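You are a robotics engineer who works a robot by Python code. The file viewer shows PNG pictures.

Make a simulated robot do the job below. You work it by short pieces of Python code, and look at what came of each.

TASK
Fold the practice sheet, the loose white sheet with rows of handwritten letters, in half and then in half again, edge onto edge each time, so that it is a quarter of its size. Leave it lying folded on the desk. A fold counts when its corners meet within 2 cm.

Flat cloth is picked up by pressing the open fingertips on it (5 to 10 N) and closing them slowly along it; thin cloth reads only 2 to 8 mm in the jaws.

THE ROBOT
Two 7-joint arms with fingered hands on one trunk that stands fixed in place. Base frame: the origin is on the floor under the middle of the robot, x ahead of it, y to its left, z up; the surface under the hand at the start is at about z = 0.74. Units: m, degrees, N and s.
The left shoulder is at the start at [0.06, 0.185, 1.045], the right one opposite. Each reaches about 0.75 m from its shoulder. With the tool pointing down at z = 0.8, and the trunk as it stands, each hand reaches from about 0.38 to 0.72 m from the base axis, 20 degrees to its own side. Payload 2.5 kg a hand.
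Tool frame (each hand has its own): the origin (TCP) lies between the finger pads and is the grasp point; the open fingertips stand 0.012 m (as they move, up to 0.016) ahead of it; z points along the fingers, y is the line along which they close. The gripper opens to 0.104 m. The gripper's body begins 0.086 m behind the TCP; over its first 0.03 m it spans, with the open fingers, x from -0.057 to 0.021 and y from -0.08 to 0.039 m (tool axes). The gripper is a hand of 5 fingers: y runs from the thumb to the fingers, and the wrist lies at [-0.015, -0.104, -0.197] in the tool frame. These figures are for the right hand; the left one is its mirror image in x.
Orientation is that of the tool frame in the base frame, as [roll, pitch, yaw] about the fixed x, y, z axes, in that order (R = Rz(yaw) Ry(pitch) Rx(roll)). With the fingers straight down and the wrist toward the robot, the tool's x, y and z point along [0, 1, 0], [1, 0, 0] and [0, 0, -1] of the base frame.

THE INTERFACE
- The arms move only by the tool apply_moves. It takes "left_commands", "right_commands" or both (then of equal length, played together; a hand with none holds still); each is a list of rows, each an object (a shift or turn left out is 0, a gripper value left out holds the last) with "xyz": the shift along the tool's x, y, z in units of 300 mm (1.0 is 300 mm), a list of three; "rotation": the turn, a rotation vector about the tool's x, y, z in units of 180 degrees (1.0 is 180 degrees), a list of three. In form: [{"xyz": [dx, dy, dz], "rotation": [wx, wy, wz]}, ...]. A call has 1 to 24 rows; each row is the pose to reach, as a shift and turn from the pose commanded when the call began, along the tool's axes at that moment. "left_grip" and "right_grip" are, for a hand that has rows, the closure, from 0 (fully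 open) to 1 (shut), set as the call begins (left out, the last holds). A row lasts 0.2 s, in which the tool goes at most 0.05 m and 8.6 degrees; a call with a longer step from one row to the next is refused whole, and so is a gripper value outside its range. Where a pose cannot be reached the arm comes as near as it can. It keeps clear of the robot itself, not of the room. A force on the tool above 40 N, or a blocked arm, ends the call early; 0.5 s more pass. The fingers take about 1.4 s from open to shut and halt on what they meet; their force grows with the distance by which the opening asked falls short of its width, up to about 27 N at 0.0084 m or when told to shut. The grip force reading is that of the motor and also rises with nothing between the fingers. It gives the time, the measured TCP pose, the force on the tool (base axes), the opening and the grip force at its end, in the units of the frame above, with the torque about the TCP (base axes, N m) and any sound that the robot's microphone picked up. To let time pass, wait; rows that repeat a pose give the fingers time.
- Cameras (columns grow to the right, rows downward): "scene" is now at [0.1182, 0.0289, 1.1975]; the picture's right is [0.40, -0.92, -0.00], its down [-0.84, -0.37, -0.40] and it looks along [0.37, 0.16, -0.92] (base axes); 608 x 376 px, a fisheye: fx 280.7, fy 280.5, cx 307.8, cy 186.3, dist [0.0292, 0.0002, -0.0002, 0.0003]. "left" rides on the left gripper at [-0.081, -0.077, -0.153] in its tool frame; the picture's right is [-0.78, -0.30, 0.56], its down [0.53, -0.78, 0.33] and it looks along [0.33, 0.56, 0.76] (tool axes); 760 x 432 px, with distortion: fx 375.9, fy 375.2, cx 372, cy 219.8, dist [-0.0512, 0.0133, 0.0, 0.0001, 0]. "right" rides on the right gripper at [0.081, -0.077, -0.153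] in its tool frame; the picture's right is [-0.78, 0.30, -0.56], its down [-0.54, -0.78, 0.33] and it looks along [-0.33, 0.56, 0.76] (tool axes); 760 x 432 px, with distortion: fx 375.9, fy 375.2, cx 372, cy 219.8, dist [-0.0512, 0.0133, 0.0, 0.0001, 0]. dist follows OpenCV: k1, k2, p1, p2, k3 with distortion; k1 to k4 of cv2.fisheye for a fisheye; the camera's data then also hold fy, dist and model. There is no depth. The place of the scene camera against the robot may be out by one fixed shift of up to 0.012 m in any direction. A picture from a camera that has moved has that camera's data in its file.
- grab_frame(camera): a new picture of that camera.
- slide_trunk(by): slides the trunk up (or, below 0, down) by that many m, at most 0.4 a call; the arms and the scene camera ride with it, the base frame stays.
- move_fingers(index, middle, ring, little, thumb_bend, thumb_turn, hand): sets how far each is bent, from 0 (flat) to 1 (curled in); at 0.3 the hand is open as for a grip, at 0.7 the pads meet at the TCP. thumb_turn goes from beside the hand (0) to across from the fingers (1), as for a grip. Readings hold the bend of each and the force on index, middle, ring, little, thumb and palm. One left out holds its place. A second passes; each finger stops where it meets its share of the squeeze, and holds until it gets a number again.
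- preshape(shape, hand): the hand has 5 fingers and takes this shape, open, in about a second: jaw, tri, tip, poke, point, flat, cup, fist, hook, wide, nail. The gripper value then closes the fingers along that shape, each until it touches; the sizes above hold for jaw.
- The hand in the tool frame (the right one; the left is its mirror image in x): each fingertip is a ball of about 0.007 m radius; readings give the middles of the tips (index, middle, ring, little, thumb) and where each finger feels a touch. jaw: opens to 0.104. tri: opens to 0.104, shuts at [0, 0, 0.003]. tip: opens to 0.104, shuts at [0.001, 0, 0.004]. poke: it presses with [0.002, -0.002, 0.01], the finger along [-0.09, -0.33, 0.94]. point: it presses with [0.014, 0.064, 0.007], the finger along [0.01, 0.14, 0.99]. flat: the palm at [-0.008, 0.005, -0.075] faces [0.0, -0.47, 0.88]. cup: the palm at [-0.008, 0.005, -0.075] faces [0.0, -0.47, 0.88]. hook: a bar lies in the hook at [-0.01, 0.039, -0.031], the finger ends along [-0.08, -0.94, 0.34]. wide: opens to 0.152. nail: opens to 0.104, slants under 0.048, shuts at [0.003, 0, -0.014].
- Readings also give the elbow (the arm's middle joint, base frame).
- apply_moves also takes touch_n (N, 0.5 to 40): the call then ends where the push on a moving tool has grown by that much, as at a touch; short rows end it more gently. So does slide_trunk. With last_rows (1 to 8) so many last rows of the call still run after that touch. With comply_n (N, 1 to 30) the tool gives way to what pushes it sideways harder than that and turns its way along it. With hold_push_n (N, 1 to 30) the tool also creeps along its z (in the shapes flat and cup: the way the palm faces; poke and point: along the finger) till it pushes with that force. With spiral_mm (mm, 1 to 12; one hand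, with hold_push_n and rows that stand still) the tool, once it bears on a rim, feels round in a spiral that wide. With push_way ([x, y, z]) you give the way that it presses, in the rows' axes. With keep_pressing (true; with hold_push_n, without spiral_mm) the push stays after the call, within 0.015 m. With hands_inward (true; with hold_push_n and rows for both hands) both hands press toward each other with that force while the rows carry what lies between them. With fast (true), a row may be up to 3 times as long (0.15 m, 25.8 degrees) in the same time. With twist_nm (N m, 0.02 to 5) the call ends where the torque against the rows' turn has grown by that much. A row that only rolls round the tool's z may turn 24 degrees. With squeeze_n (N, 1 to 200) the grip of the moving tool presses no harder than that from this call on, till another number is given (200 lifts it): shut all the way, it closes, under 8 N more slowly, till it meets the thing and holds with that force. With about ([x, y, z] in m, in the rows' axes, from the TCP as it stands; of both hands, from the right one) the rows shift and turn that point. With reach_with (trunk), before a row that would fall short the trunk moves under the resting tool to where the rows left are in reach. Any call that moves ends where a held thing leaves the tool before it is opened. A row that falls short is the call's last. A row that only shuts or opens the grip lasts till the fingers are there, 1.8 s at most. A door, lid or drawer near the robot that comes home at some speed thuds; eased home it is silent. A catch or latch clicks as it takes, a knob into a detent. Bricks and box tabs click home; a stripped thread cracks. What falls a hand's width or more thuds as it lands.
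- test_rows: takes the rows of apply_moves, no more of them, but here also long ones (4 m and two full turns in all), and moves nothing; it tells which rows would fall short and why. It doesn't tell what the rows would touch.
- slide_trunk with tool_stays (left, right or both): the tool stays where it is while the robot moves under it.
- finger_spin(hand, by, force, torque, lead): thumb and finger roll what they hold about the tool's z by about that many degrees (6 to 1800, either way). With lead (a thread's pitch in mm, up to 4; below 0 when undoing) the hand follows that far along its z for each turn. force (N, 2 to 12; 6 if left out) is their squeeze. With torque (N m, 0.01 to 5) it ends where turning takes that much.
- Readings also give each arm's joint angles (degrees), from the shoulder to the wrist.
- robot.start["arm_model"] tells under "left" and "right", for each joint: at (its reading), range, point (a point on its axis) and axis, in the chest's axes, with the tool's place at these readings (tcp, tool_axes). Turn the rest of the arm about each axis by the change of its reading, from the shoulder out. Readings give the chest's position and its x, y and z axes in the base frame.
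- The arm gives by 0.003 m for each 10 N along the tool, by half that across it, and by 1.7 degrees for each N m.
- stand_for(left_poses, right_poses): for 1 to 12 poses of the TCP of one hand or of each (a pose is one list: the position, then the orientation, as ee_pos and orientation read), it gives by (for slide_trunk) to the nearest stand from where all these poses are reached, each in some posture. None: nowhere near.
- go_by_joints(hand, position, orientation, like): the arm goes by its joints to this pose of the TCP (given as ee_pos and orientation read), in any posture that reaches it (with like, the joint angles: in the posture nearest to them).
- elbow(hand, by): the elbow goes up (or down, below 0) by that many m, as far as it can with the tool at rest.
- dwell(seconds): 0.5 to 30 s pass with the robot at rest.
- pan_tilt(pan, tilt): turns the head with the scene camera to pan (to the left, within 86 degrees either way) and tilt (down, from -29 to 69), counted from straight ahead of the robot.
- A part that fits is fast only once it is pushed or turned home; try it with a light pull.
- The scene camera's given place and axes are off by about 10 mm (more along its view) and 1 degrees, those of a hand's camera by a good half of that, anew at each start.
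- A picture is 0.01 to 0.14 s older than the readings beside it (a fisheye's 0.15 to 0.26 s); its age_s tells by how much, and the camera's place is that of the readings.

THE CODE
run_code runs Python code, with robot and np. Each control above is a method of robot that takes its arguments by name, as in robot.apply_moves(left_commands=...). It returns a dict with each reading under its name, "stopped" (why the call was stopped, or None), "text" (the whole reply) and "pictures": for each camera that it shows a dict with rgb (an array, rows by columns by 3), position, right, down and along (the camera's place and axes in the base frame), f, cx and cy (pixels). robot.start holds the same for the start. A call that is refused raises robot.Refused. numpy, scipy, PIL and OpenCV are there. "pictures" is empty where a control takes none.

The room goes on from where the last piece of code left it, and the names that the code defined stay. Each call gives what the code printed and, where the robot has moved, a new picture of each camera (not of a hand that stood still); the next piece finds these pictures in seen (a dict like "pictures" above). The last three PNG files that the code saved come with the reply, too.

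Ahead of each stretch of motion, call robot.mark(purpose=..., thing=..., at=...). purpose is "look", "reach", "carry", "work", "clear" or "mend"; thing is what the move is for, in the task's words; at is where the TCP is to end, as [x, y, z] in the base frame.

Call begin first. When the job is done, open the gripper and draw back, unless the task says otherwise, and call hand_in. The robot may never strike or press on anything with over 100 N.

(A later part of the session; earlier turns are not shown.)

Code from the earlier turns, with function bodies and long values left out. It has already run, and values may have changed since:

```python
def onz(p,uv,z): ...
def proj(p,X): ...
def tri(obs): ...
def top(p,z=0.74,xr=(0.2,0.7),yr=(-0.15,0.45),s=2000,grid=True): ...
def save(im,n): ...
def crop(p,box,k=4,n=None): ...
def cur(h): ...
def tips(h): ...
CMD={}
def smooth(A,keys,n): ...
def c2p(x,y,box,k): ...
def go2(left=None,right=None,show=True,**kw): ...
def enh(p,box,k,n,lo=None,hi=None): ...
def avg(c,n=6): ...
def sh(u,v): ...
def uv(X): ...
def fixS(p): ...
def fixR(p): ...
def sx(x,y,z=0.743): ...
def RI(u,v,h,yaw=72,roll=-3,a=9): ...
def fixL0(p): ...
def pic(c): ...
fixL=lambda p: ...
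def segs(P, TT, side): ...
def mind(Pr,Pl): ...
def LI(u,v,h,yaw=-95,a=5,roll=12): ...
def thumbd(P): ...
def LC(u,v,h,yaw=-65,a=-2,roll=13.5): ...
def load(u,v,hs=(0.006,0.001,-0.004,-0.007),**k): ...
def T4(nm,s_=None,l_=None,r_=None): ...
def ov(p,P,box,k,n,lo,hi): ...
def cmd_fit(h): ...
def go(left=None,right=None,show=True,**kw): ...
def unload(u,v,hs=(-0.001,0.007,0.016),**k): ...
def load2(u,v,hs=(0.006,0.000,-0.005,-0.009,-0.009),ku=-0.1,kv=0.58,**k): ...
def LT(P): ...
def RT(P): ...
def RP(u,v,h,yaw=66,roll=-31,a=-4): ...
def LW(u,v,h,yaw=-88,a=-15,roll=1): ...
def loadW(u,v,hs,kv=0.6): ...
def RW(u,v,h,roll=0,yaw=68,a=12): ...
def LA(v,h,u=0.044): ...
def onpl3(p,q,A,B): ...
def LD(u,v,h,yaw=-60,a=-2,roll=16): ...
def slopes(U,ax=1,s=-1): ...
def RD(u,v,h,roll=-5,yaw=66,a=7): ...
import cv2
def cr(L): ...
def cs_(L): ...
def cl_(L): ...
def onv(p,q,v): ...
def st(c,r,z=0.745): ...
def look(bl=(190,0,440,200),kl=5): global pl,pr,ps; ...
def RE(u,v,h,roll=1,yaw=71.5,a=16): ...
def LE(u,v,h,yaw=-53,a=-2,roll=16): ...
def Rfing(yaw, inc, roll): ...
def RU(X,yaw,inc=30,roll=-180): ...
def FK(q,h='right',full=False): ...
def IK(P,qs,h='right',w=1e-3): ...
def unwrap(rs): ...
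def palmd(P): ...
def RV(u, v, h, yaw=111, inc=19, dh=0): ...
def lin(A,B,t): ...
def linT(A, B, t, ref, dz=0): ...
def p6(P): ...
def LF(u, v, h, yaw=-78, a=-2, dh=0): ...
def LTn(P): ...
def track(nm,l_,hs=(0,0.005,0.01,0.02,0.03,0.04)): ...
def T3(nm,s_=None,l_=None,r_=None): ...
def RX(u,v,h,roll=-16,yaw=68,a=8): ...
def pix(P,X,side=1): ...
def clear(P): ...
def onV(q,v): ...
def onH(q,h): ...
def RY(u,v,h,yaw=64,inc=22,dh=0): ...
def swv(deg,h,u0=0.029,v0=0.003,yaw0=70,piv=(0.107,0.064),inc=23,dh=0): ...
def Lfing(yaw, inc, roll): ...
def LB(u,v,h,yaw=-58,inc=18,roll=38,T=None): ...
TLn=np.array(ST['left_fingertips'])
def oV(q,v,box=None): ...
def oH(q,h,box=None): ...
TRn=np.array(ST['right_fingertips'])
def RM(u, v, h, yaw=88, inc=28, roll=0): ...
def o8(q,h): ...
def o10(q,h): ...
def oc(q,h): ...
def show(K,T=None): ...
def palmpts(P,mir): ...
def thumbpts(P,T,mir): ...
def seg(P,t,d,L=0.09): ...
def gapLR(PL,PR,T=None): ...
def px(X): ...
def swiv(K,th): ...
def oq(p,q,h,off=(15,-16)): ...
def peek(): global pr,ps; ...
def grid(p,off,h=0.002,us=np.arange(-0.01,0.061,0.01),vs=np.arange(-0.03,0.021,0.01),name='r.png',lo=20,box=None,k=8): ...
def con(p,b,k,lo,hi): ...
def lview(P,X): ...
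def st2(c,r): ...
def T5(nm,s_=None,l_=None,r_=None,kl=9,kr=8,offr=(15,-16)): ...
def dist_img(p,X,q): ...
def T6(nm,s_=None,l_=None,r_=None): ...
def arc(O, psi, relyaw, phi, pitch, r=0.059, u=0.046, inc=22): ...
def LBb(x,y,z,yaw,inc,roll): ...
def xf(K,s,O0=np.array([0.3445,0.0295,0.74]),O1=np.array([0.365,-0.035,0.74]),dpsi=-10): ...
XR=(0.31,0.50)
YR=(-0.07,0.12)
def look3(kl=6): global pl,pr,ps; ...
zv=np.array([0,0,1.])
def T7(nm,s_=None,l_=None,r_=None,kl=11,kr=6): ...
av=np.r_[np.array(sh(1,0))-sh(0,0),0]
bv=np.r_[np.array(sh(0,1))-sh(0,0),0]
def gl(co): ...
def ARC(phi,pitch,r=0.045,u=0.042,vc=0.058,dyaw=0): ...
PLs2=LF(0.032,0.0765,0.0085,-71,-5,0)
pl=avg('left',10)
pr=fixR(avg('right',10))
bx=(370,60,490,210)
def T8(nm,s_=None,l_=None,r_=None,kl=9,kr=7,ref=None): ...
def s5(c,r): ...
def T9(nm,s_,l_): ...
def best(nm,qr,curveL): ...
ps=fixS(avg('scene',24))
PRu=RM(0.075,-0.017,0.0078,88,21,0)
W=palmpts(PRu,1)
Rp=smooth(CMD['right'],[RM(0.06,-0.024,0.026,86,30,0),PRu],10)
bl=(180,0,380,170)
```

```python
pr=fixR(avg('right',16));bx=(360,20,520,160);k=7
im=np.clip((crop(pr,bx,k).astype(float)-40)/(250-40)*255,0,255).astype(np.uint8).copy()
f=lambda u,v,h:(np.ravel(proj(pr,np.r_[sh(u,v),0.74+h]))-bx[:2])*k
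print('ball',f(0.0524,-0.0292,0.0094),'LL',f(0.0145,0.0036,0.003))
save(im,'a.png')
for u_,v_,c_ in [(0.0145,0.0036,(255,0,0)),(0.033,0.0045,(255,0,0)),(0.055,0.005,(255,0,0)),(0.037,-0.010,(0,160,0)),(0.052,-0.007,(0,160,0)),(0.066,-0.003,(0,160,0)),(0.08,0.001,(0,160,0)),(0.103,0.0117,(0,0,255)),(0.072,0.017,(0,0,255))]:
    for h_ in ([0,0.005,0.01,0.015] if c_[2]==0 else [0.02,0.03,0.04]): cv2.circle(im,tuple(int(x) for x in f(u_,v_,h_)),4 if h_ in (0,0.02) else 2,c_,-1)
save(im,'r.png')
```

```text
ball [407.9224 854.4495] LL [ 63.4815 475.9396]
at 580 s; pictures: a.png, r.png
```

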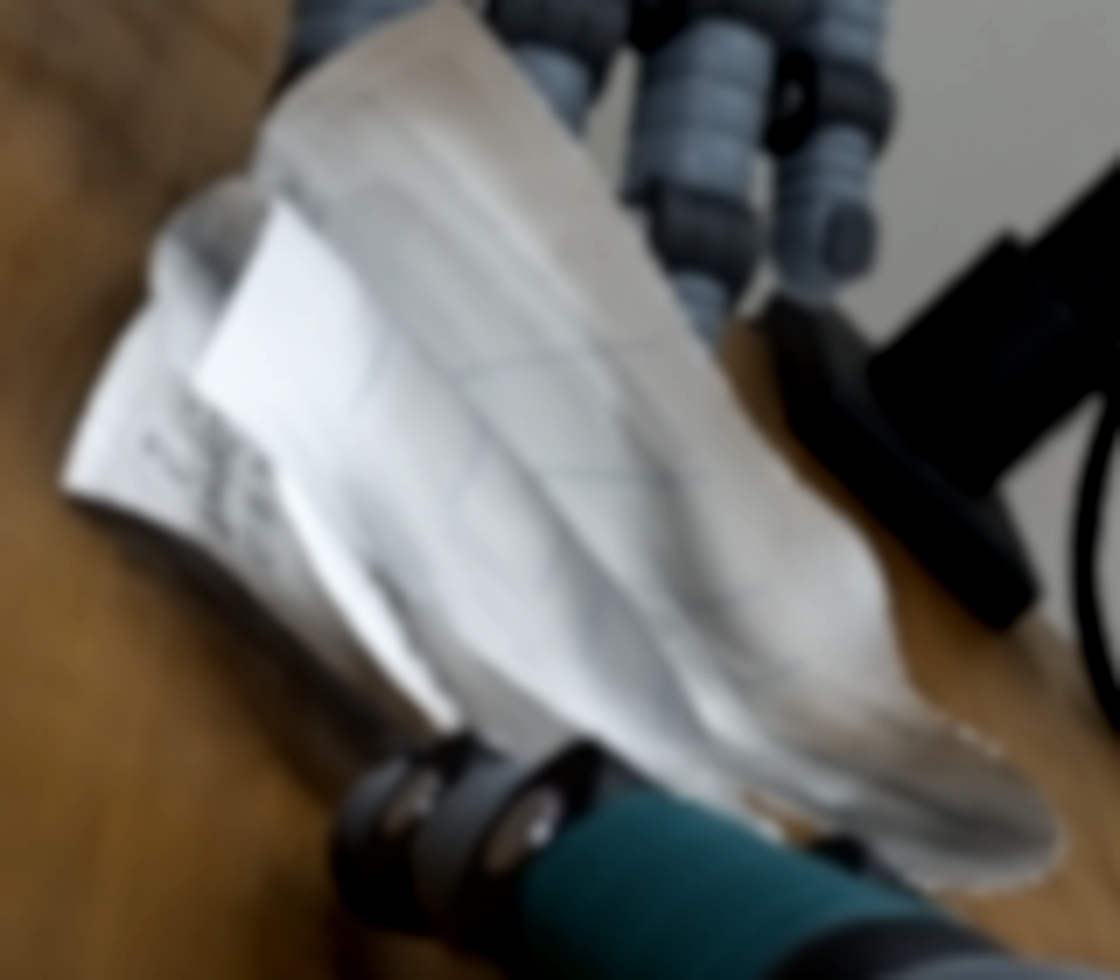

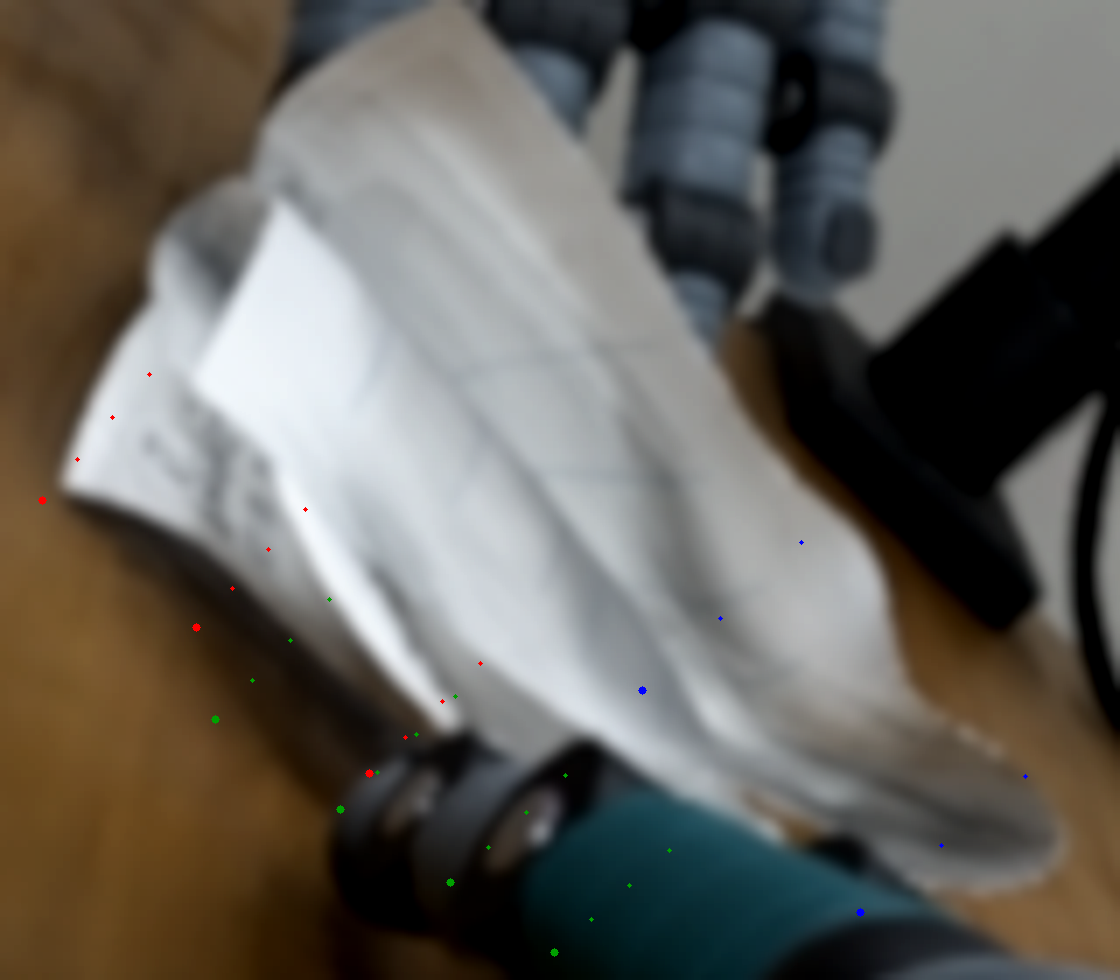

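```python
LFs=lambda v,h,u=0.040:LF(u,v,h,-71,-5,0)
PLr=LFs(0.0738,0.009)
Lp=smooth(CMD['left'],[LFs(0.083,0.014,0.034),LFs(0.081,0.025,0.037),LFs(0.075,0.021),PLr],10)
print(np.round(uv(np.array([p[0]+p[1]@TLn[0] for p in Lp])),3).tolist())
robot.mark(purpose='work',thing='practice sheet: rock its open edge up',at=PLr[0].tolist())
r=go2(left=Lp,right=[PRu]*len(Lp));look3(5)
def edgeview():
    global pr
    pr=fixR(avg('right',12));k=7
    im=np.clip((crop(pr,bx,k).astype(float)-40)/(250-40)*255,0,255).astype(np.uint8).copy()
    f=lambda u,v,h:(np.ravel(proj(pr,np.r_[sh(u,v),0.74+h]))-bx[:2])*k
    for u_,v_,c_ in [(0.0145,0.0045,(255,0,0)),(0.033,0.005,(255,0,0)),(0.055,0.006,(255,0,0)),(0.075,0.006,(255,0,0))]:
        for h_ in [0,0.005,0.01,0.015,0.02]: cv2.circle(im,tuple(int(x) for x in f(u_,v_,h_)),4 if h_==0 else 2,c_,-1)
    save(im,'r.png')
edgeview()
```

```text
[[0.033, 0.079, 0.01], [0.033, 0.082, 0.012], [0.034, 0.084, 0.016], [0.035, 0.083, 0.021], [0.037, 0.081, 0.025], [0.039, 0.077, 0.024], [0.04, 0.074, 0.02], [0.041, 0.073, 0.016], [0.04, 0.073, 0.012], [0.04, 0.074, 0.009]]
stopped: None t 582.5 chest [0.0027, -0.0, 1.094]
left [0.3794, 0.1733, 0.7391] [-174.8, -19.5, 18.7] F [0.6, 0.5, -0.6] w 0.1667 g 0.0 ff [0.0, 0.0, 0.0, 0.0, 0.0, 0.0] q [-66.0, 140.4, 13.3, 121.9, -23.2, -21.7, 91.0]
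right [0.4127, -0.1079, 0.7043] [162.9, 0.3, 178.3] F [0.4, -0.5, -0.4] w 0.1649 g 0.1 ff [0.1, 0.0, 0.1, 0.1, 0.0, 0.1] q [25.8, 34.5, -32.0, 77.0, -84.8, 72.0, 97.7]
R [[0.0515, -0.0289, 0.0091], [0.0718, -0.0172, 0.0075], [0.0943, -0.0256, 0.0094]] L [[0.0365, 0.0719, 0.0109], [0.0618, 0.0738, 0.0106]]
at 582 s; pictures: scene, left, s.png, l.png, r.png
```

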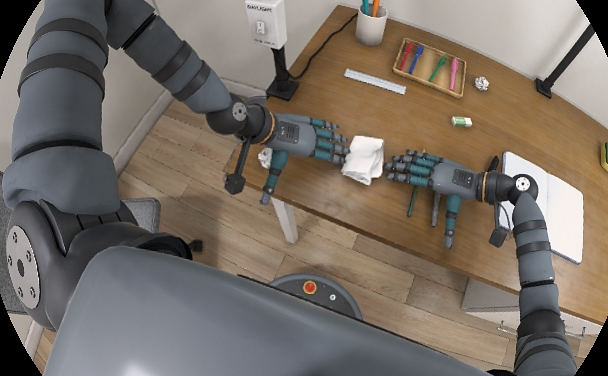

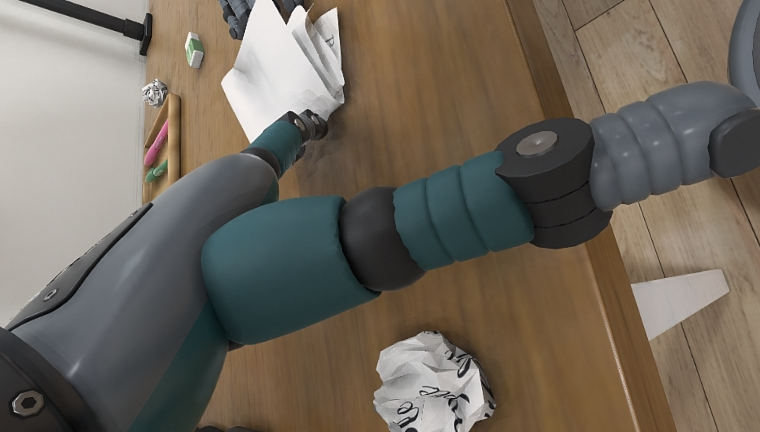

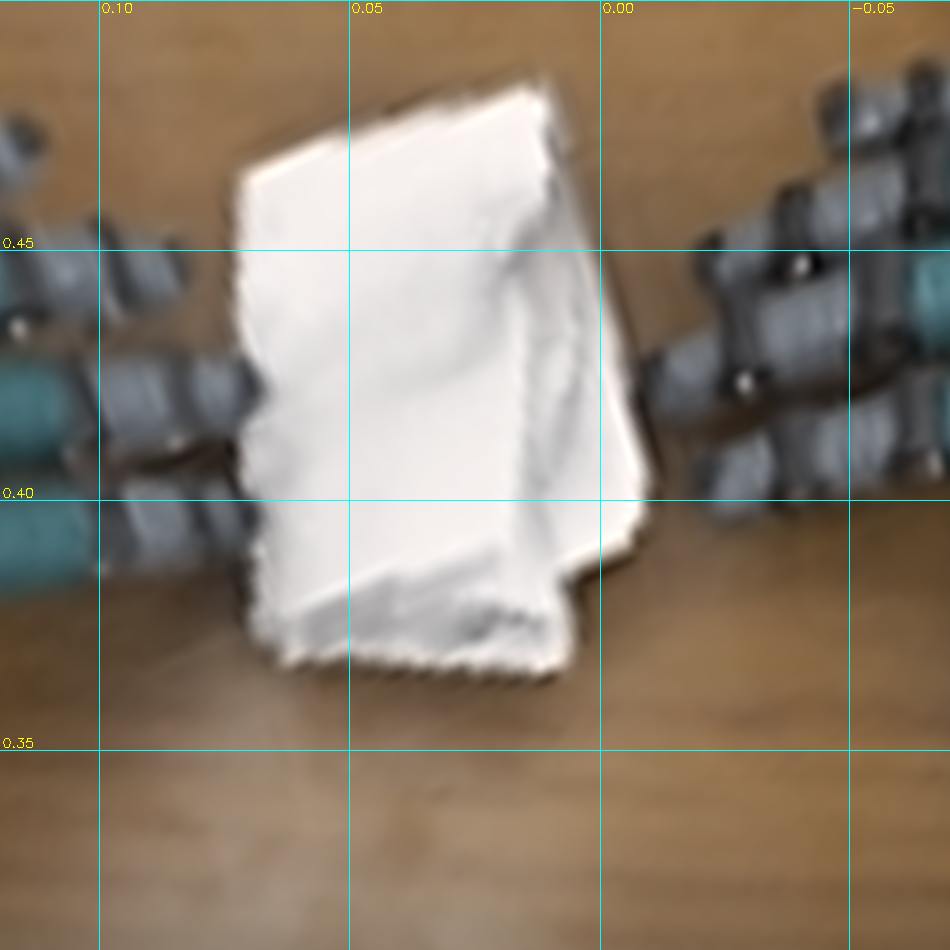

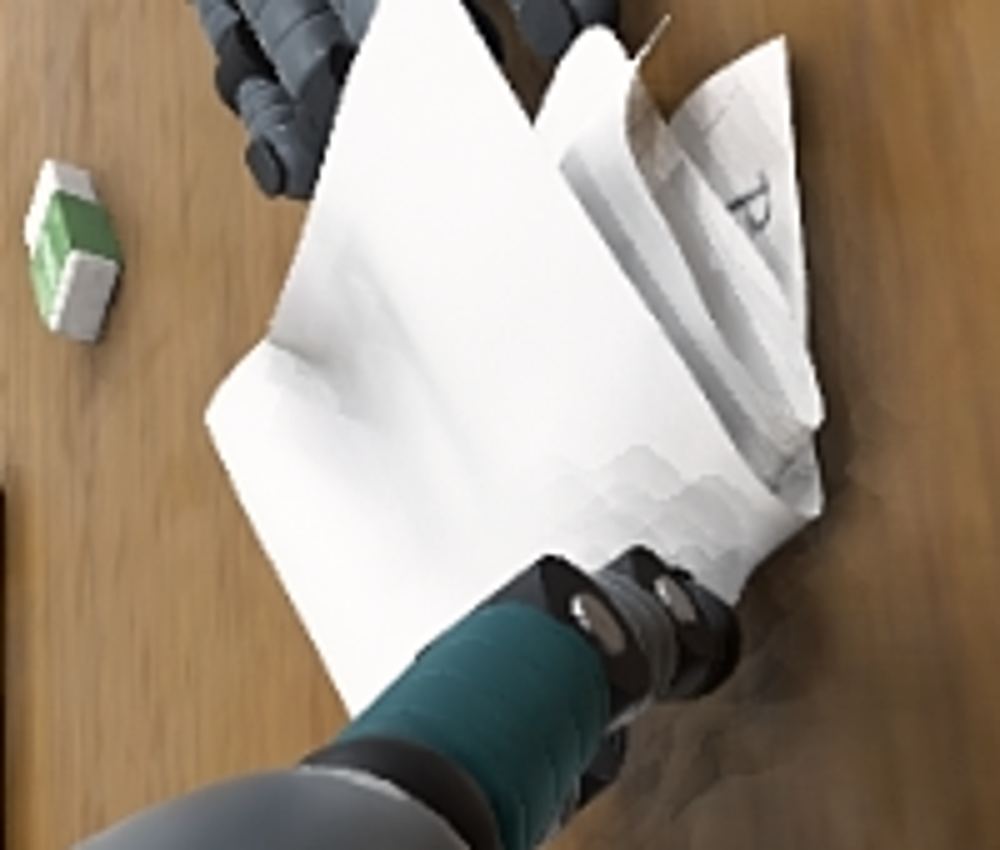

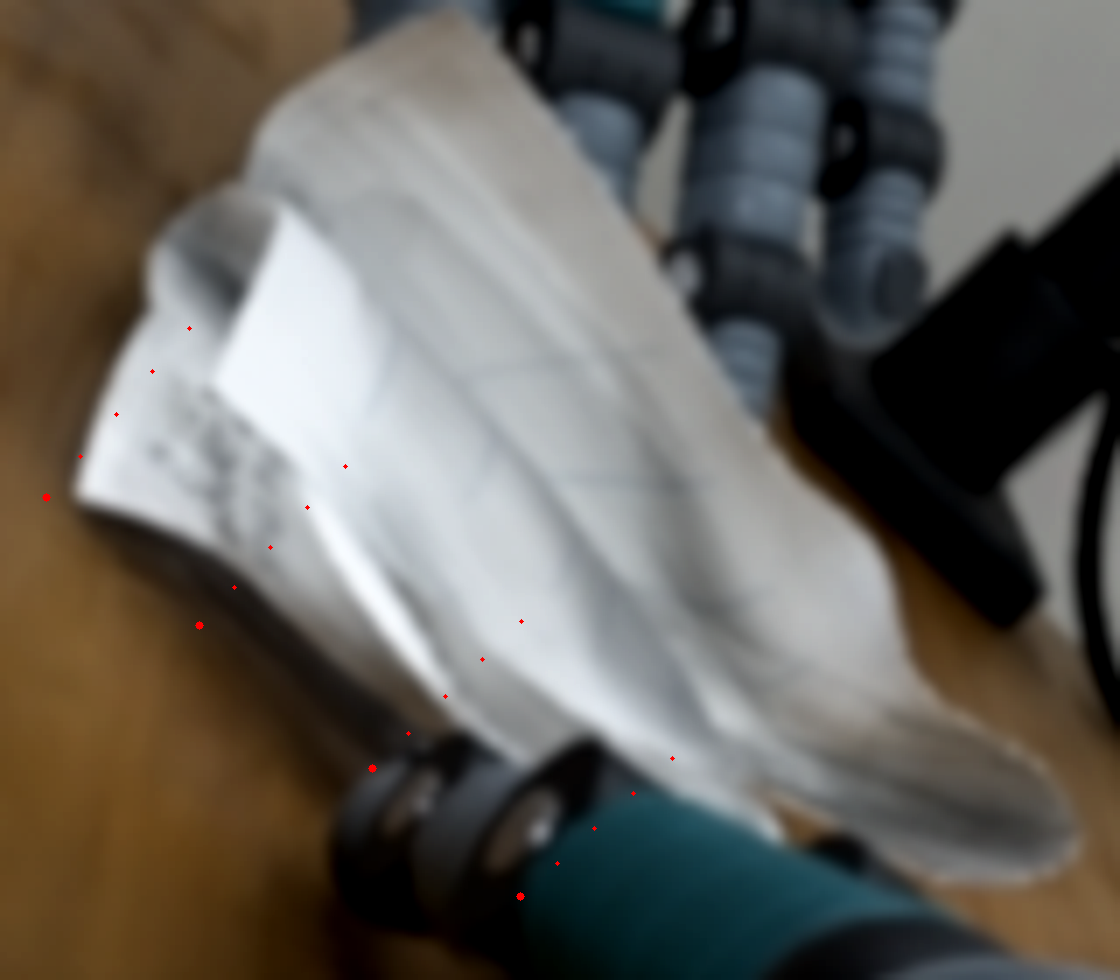

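```python
import inspect
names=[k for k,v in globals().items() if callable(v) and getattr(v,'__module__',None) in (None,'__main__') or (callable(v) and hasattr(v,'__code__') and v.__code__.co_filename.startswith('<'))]
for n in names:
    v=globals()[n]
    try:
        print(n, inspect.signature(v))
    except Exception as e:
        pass
look3(1) if False else None
```

```text
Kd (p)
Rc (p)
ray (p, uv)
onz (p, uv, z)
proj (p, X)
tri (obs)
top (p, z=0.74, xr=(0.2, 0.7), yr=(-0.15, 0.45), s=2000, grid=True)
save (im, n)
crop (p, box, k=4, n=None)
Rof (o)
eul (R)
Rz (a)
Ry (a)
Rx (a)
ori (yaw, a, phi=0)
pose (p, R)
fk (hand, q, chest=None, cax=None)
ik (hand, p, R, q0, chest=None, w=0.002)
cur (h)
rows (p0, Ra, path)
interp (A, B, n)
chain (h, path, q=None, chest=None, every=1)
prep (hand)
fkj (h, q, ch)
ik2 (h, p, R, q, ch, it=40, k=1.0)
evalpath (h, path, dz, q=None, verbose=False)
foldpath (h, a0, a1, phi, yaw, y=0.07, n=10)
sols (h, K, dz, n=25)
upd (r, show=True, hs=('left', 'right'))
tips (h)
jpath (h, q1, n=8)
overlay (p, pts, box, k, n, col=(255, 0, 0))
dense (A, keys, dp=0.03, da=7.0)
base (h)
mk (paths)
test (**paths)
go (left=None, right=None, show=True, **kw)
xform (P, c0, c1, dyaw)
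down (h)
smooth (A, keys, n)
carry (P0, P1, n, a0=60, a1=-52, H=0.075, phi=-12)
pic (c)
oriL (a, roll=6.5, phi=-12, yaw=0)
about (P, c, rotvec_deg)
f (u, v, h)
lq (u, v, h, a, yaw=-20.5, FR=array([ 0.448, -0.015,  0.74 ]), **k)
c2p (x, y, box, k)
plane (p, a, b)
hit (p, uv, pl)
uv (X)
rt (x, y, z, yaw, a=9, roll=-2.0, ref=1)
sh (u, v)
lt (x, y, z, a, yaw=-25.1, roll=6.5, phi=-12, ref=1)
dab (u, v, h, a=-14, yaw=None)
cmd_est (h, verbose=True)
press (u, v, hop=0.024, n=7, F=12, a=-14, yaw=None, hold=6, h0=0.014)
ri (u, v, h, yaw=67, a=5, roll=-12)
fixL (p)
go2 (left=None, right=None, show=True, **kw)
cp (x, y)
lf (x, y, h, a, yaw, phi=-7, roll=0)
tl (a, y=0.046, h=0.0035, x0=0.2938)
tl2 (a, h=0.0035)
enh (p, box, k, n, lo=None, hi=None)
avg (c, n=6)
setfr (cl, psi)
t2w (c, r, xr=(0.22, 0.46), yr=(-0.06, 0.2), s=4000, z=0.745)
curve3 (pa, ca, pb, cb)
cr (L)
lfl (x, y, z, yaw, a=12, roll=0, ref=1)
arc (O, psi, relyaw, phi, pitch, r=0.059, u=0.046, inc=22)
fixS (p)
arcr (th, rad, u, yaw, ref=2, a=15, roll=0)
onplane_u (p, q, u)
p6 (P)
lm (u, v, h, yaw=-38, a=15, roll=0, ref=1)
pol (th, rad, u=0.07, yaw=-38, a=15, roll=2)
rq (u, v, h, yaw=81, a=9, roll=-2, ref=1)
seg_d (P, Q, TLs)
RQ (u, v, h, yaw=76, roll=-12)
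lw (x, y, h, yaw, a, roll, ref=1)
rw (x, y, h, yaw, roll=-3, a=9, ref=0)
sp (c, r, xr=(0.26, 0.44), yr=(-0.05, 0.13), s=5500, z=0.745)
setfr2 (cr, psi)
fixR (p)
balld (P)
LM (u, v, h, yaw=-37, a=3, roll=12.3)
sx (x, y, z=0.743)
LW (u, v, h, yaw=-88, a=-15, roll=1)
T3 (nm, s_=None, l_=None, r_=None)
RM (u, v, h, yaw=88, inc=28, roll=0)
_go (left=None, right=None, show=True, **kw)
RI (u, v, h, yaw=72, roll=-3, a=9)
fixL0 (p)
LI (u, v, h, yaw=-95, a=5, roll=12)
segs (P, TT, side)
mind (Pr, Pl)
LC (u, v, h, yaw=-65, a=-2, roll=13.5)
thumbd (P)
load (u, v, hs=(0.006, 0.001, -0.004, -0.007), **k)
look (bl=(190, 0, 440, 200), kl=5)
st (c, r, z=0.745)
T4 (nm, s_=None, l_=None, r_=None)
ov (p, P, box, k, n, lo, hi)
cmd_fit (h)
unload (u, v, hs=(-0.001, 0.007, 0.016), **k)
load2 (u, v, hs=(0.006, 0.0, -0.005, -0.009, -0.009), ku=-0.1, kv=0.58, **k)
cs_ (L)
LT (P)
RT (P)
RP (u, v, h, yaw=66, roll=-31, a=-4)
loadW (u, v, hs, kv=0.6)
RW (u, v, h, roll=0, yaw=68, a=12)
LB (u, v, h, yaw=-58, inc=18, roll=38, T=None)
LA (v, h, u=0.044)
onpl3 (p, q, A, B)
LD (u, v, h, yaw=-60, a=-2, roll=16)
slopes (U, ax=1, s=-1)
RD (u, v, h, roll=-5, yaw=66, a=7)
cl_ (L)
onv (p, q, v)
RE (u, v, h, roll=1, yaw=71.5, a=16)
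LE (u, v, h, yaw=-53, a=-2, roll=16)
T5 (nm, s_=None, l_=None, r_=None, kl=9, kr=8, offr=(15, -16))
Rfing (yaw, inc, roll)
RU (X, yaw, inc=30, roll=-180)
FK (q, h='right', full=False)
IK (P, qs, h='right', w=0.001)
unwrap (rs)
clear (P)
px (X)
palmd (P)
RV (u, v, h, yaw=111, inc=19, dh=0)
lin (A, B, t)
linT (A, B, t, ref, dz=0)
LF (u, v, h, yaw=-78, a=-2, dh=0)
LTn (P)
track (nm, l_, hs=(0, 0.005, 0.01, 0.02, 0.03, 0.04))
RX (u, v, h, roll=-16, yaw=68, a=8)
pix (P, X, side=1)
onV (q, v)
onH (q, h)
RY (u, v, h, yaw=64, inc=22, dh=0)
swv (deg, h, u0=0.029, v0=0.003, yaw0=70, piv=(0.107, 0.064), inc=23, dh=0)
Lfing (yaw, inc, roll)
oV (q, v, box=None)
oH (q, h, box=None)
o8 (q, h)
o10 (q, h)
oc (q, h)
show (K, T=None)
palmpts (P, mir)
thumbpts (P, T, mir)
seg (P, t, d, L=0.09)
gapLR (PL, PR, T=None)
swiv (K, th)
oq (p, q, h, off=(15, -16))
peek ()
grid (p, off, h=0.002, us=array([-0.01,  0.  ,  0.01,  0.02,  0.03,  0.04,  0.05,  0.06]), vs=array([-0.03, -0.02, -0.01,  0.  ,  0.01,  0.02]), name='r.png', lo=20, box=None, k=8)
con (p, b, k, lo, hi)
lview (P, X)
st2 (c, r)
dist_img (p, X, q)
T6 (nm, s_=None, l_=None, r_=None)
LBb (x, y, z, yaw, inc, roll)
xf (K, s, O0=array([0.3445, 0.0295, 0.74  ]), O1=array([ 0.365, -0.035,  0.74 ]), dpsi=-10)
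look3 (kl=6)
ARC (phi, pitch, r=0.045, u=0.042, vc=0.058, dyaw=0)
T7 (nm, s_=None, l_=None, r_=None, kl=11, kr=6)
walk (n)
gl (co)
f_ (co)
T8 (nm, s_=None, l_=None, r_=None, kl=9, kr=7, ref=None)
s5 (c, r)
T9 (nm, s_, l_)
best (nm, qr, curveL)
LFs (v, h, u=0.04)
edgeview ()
at 582 s; pictures: none, as the robot has not moved
```

```python
s_=fixS(avg('scene')); l_=avg('left'); r_=fixR(avg('right'))
from PIL import Image
Image.fromarray(cv2.resize(np.clip(s_['rgb'],0,255).astype(np.uint8),None,fx=2,fy=2,interpolation=cv2.INTER_CUBIC)).save('s.png')
Image.fromarray(cv2.resize(np.clip(l_['rgb'],0,255).astype(np.uint8),None,fx=1.6,fy=1.6,interpolation=cv2.INTER_CUBIC)).save('l.png')
Image.fromarray(cv2.resize(np.clip(r_['rgb'],0,255).astype(np.uint8),None,fx=1.6,fy=1.6,interpolation=cv2.INTER_CUBIC)).save('r.png')
print(av,bv,zv)
```

```text
[ 0.9986 -0.0523  0.    ] [0.0523 0.9986 0.    ] [0. 0. 1.]
at 582 s; pictures: s.png, l.png, r.png
```

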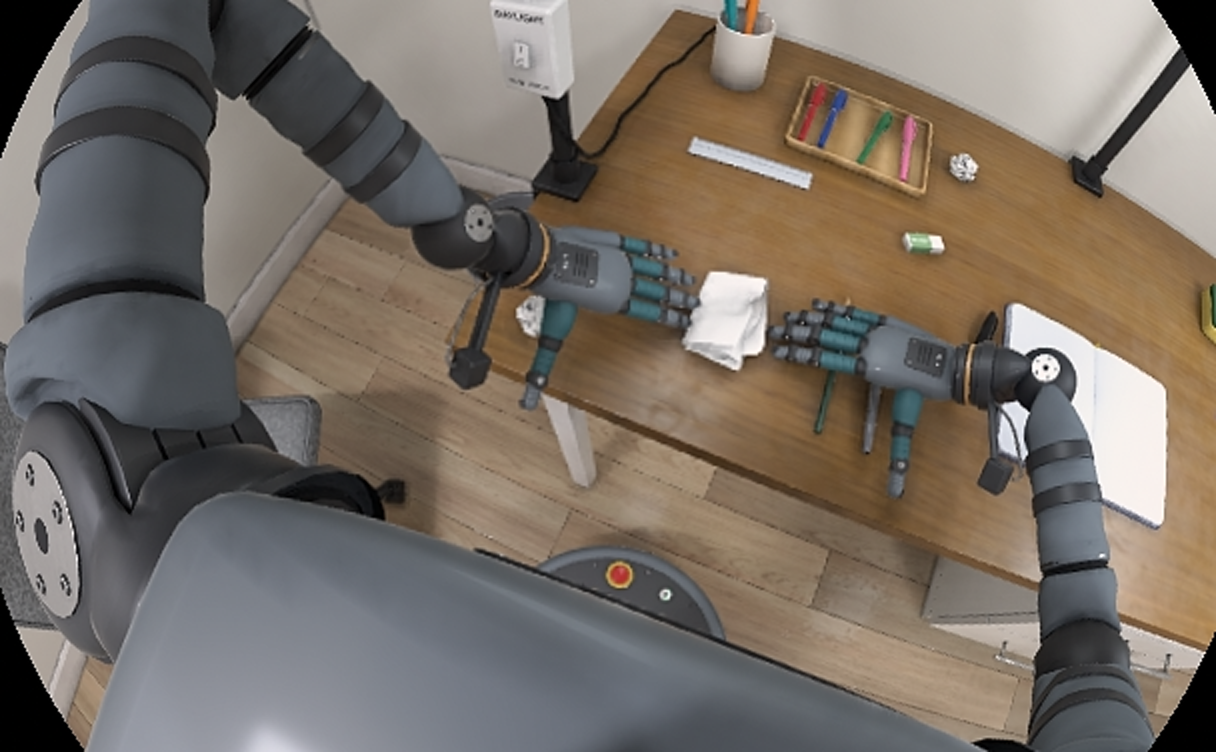

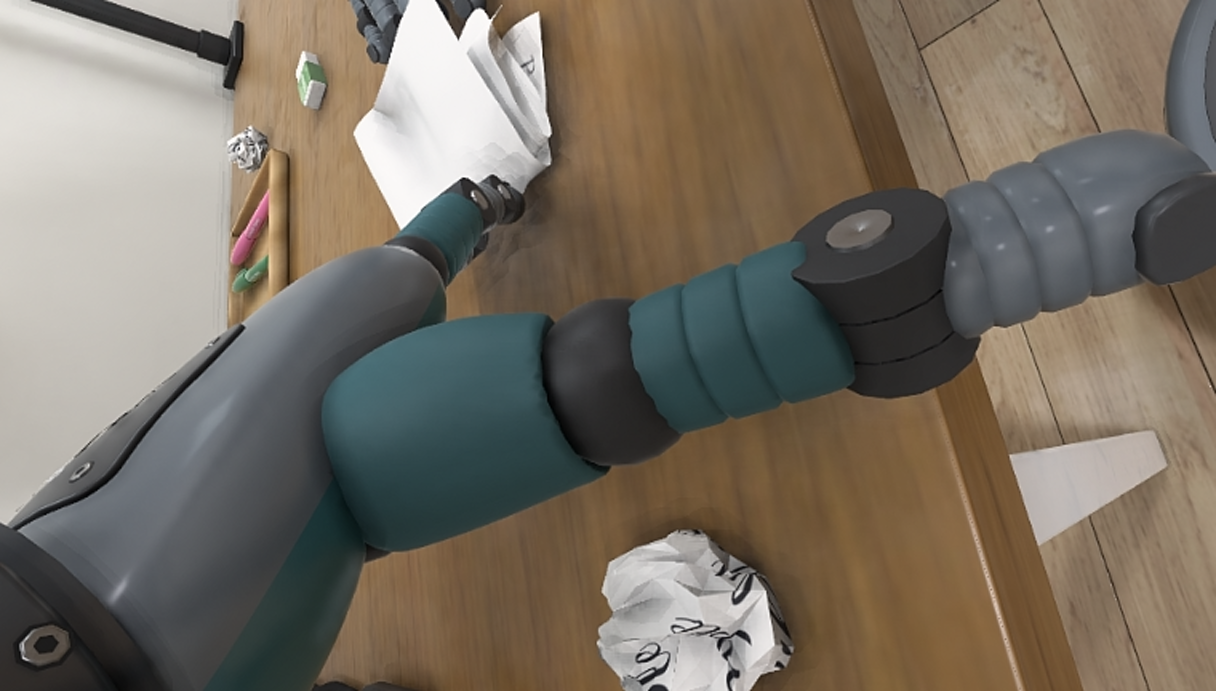

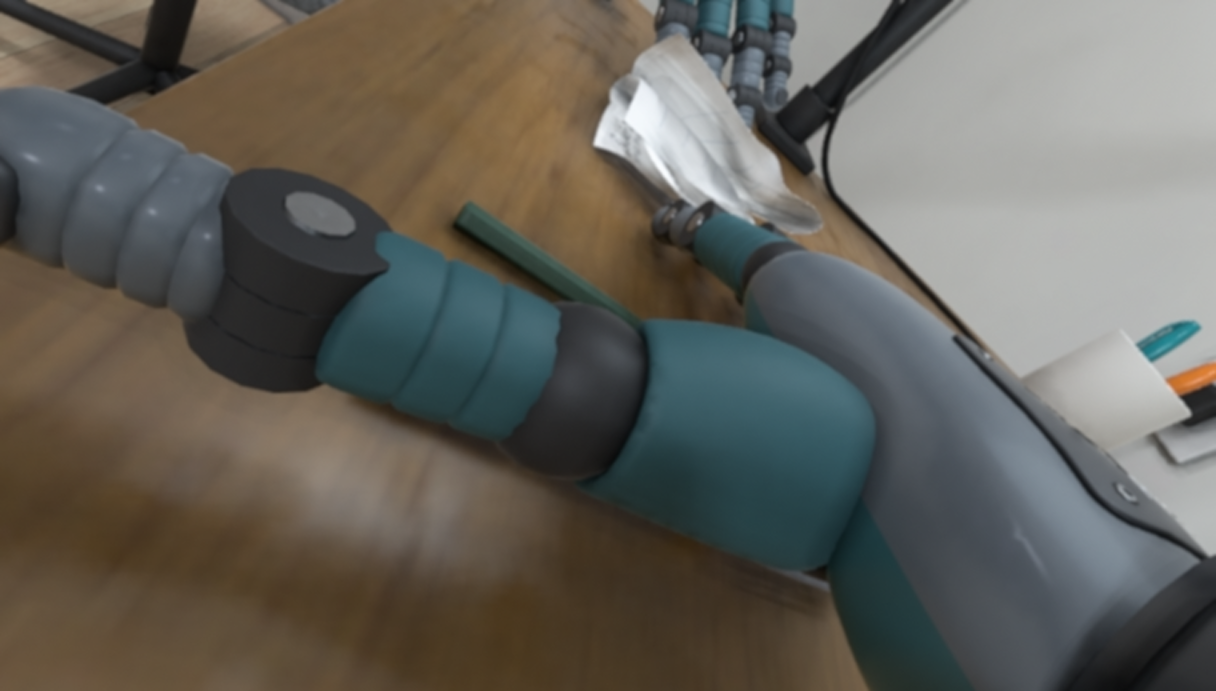

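```python
enh(s_,(325,120,405,200),12,'s.png',60,255)
enh(l_,(200,0,370,150),6,'l.png',40,255)
enh(r_,(350,10,530,170),6,'r.png',30,235)
print(tips('left').round(4)); print(tips('right').round(4))
for h in ('left','right'):
    print(h,[np.round(uv(t),4) for t in tips(h)])
```

```text
[[0.3944 0.0749 0.7509]
 [0.4197 0.0755 0.7506]
 [0.4368 0.0869 0.7643]
 [0.4446 0.1116 0.7858]
 [0.2431 0.1675 0.7877]]
[[ 0.4041 -0.0265  0.7491]
 [ 0.425  -0.0159  0.7475]
 [ 0.447  -0.0255  0.7494]
 [ 0.4673 -0.0481  0.7598]
 [ 0.303  -0.1721  0.7752]]
left [array([[0.0365, 0.0719, 0.0109]]), array([[0.0618, 0.0738, 0.0106]]), array([[0.0782, 0.0861, 0.0243]]), array([[0.0847, 0.1112, 0.0458]]), array([[-0.1194,  0.1565,  0.0477]])]
right [array([[ 0.0515, -0.0289,  0.0091]]), array([[ 0.0718, -0.0172,  0.0075]]), array([[ 0.0943, -0.0256,  0.0094]]), array([[ 0.1157, -0.0471,  0.0198]]), array([[-0.0419, -0.1795,  0.0352]])]
at 582 s; pictures: s.png, l.png, r.png
```

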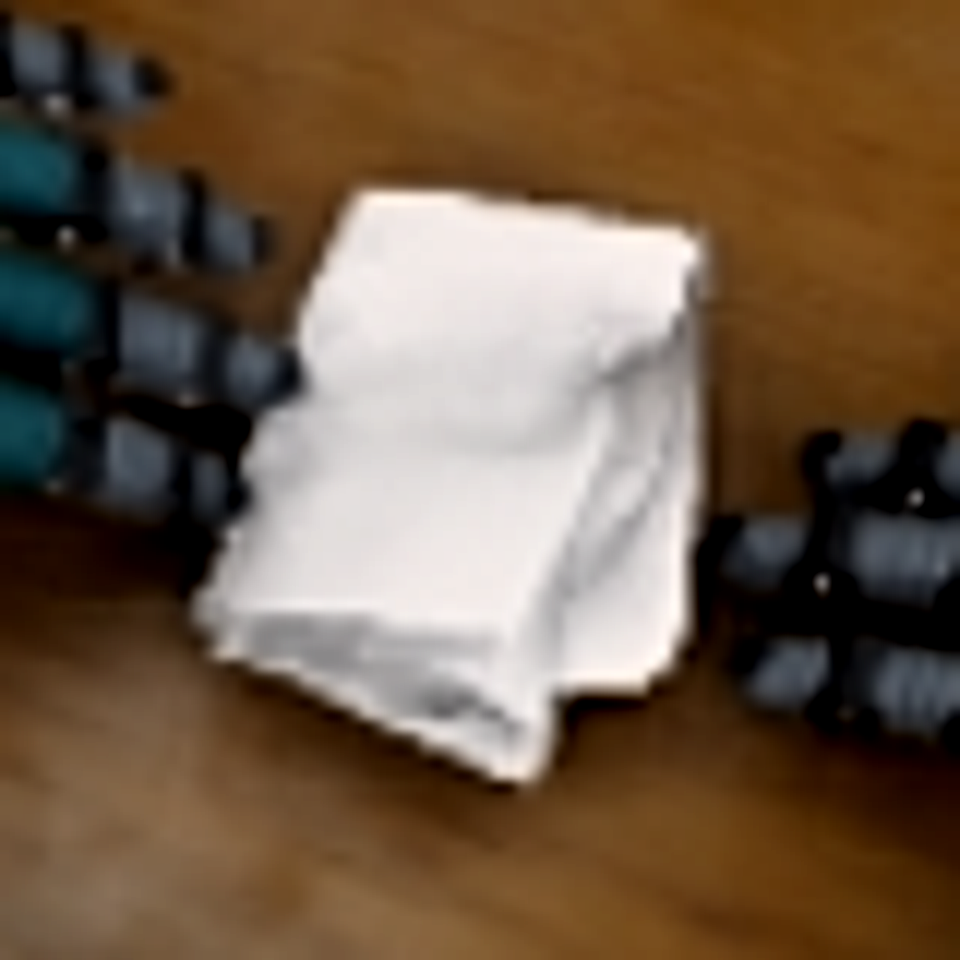

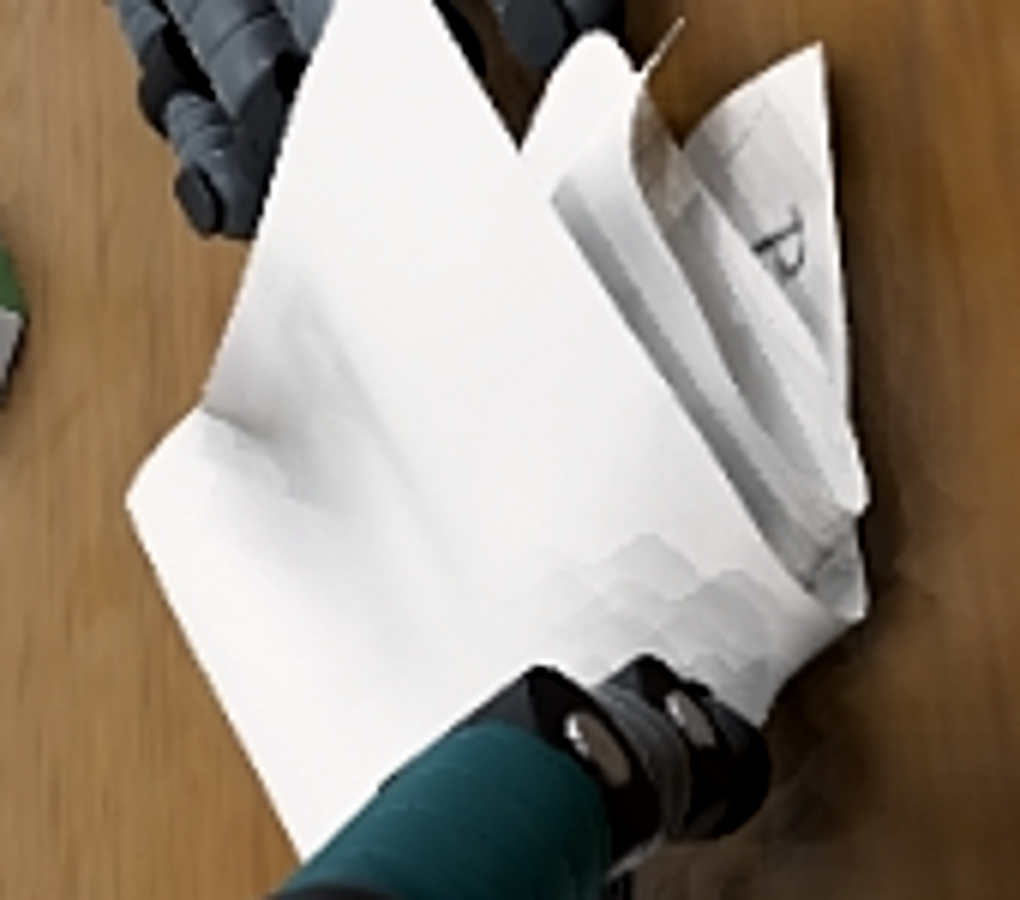

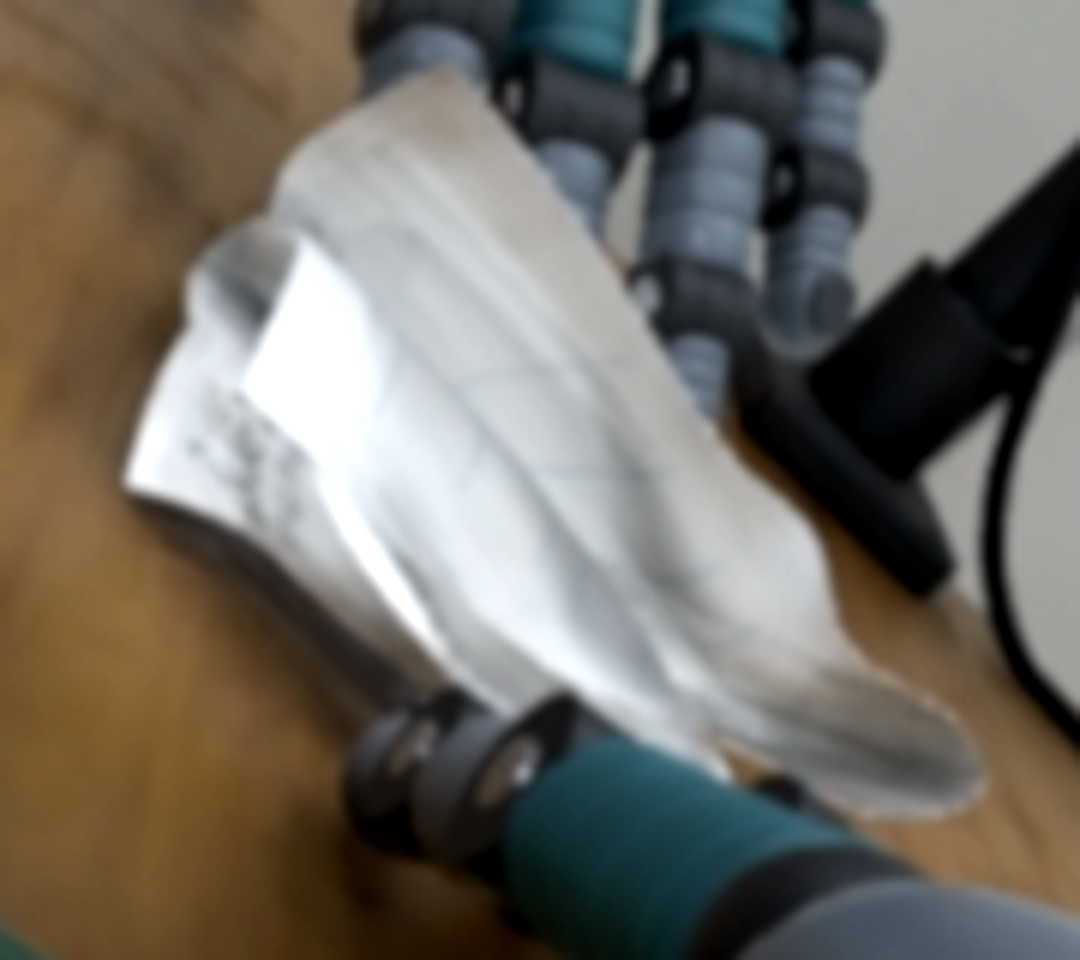

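```python
edgeview()
print(PLr[0].round(4), cur('left')[0].round(4))
print(PRu[0].round(4), cur('right')[0].round(4))
show([PLr],TLn) if False else None
import dis
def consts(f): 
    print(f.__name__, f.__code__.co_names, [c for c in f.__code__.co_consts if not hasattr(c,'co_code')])
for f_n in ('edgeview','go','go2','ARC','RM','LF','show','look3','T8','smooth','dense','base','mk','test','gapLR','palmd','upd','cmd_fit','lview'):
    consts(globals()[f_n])
```

```text
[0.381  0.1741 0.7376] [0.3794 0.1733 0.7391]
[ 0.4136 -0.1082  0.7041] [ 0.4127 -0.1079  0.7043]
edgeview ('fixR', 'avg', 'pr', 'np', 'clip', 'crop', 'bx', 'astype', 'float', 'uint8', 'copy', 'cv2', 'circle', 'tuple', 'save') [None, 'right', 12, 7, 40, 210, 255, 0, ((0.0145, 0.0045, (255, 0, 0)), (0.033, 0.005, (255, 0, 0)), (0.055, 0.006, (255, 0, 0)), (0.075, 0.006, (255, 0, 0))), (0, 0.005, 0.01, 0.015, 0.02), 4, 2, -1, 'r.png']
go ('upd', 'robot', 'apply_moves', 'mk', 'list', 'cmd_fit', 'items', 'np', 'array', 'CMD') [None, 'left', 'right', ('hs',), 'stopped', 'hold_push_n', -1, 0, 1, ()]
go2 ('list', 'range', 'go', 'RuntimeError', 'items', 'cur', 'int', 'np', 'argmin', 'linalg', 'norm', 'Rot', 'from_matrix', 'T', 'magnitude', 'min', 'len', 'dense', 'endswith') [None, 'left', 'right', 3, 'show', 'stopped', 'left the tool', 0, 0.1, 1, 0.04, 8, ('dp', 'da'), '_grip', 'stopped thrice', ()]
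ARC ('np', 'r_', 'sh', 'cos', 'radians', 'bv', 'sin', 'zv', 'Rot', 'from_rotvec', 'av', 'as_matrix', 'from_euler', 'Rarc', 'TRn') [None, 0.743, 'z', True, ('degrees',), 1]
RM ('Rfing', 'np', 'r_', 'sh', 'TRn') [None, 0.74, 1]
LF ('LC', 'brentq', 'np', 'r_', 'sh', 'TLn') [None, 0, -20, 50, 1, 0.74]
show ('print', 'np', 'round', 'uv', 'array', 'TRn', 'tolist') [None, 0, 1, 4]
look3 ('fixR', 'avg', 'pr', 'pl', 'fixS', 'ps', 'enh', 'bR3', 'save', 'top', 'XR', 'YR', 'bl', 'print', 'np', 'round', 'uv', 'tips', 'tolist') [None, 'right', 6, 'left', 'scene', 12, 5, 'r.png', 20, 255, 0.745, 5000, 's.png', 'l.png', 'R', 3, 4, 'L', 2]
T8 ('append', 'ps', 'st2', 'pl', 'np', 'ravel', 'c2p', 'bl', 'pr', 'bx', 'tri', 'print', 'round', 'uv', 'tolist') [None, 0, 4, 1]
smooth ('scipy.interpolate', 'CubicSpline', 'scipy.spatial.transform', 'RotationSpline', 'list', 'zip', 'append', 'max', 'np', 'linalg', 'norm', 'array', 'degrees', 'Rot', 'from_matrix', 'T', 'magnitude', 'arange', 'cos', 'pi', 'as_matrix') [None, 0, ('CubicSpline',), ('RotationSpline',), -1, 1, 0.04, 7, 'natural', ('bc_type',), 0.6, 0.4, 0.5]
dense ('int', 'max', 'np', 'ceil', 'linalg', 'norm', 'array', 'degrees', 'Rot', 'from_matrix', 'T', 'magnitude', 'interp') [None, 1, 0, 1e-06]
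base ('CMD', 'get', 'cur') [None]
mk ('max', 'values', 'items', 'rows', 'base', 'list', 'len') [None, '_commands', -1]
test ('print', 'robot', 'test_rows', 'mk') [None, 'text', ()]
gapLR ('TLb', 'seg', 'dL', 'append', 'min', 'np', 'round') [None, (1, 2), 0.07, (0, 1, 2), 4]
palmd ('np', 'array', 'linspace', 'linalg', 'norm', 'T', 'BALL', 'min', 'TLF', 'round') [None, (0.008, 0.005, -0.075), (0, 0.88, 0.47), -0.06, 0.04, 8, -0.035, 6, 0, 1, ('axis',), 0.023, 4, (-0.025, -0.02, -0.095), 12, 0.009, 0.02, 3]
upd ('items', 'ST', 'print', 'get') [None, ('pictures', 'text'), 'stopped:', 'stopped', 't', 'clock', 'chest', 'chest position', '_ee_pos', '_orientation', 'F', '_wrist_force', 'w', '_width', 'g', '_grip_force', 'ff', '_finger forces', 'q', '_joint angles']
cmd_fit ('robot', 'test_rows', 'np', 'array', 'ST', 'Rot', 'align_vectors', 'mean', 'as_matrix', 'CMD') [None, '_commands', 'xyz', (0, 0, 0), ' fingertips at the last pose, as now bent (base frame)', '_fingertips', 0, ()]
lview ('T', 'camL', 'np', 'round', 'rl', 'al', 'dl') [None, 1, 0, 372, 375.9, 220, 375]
at 582 s; pictures: r.png
```

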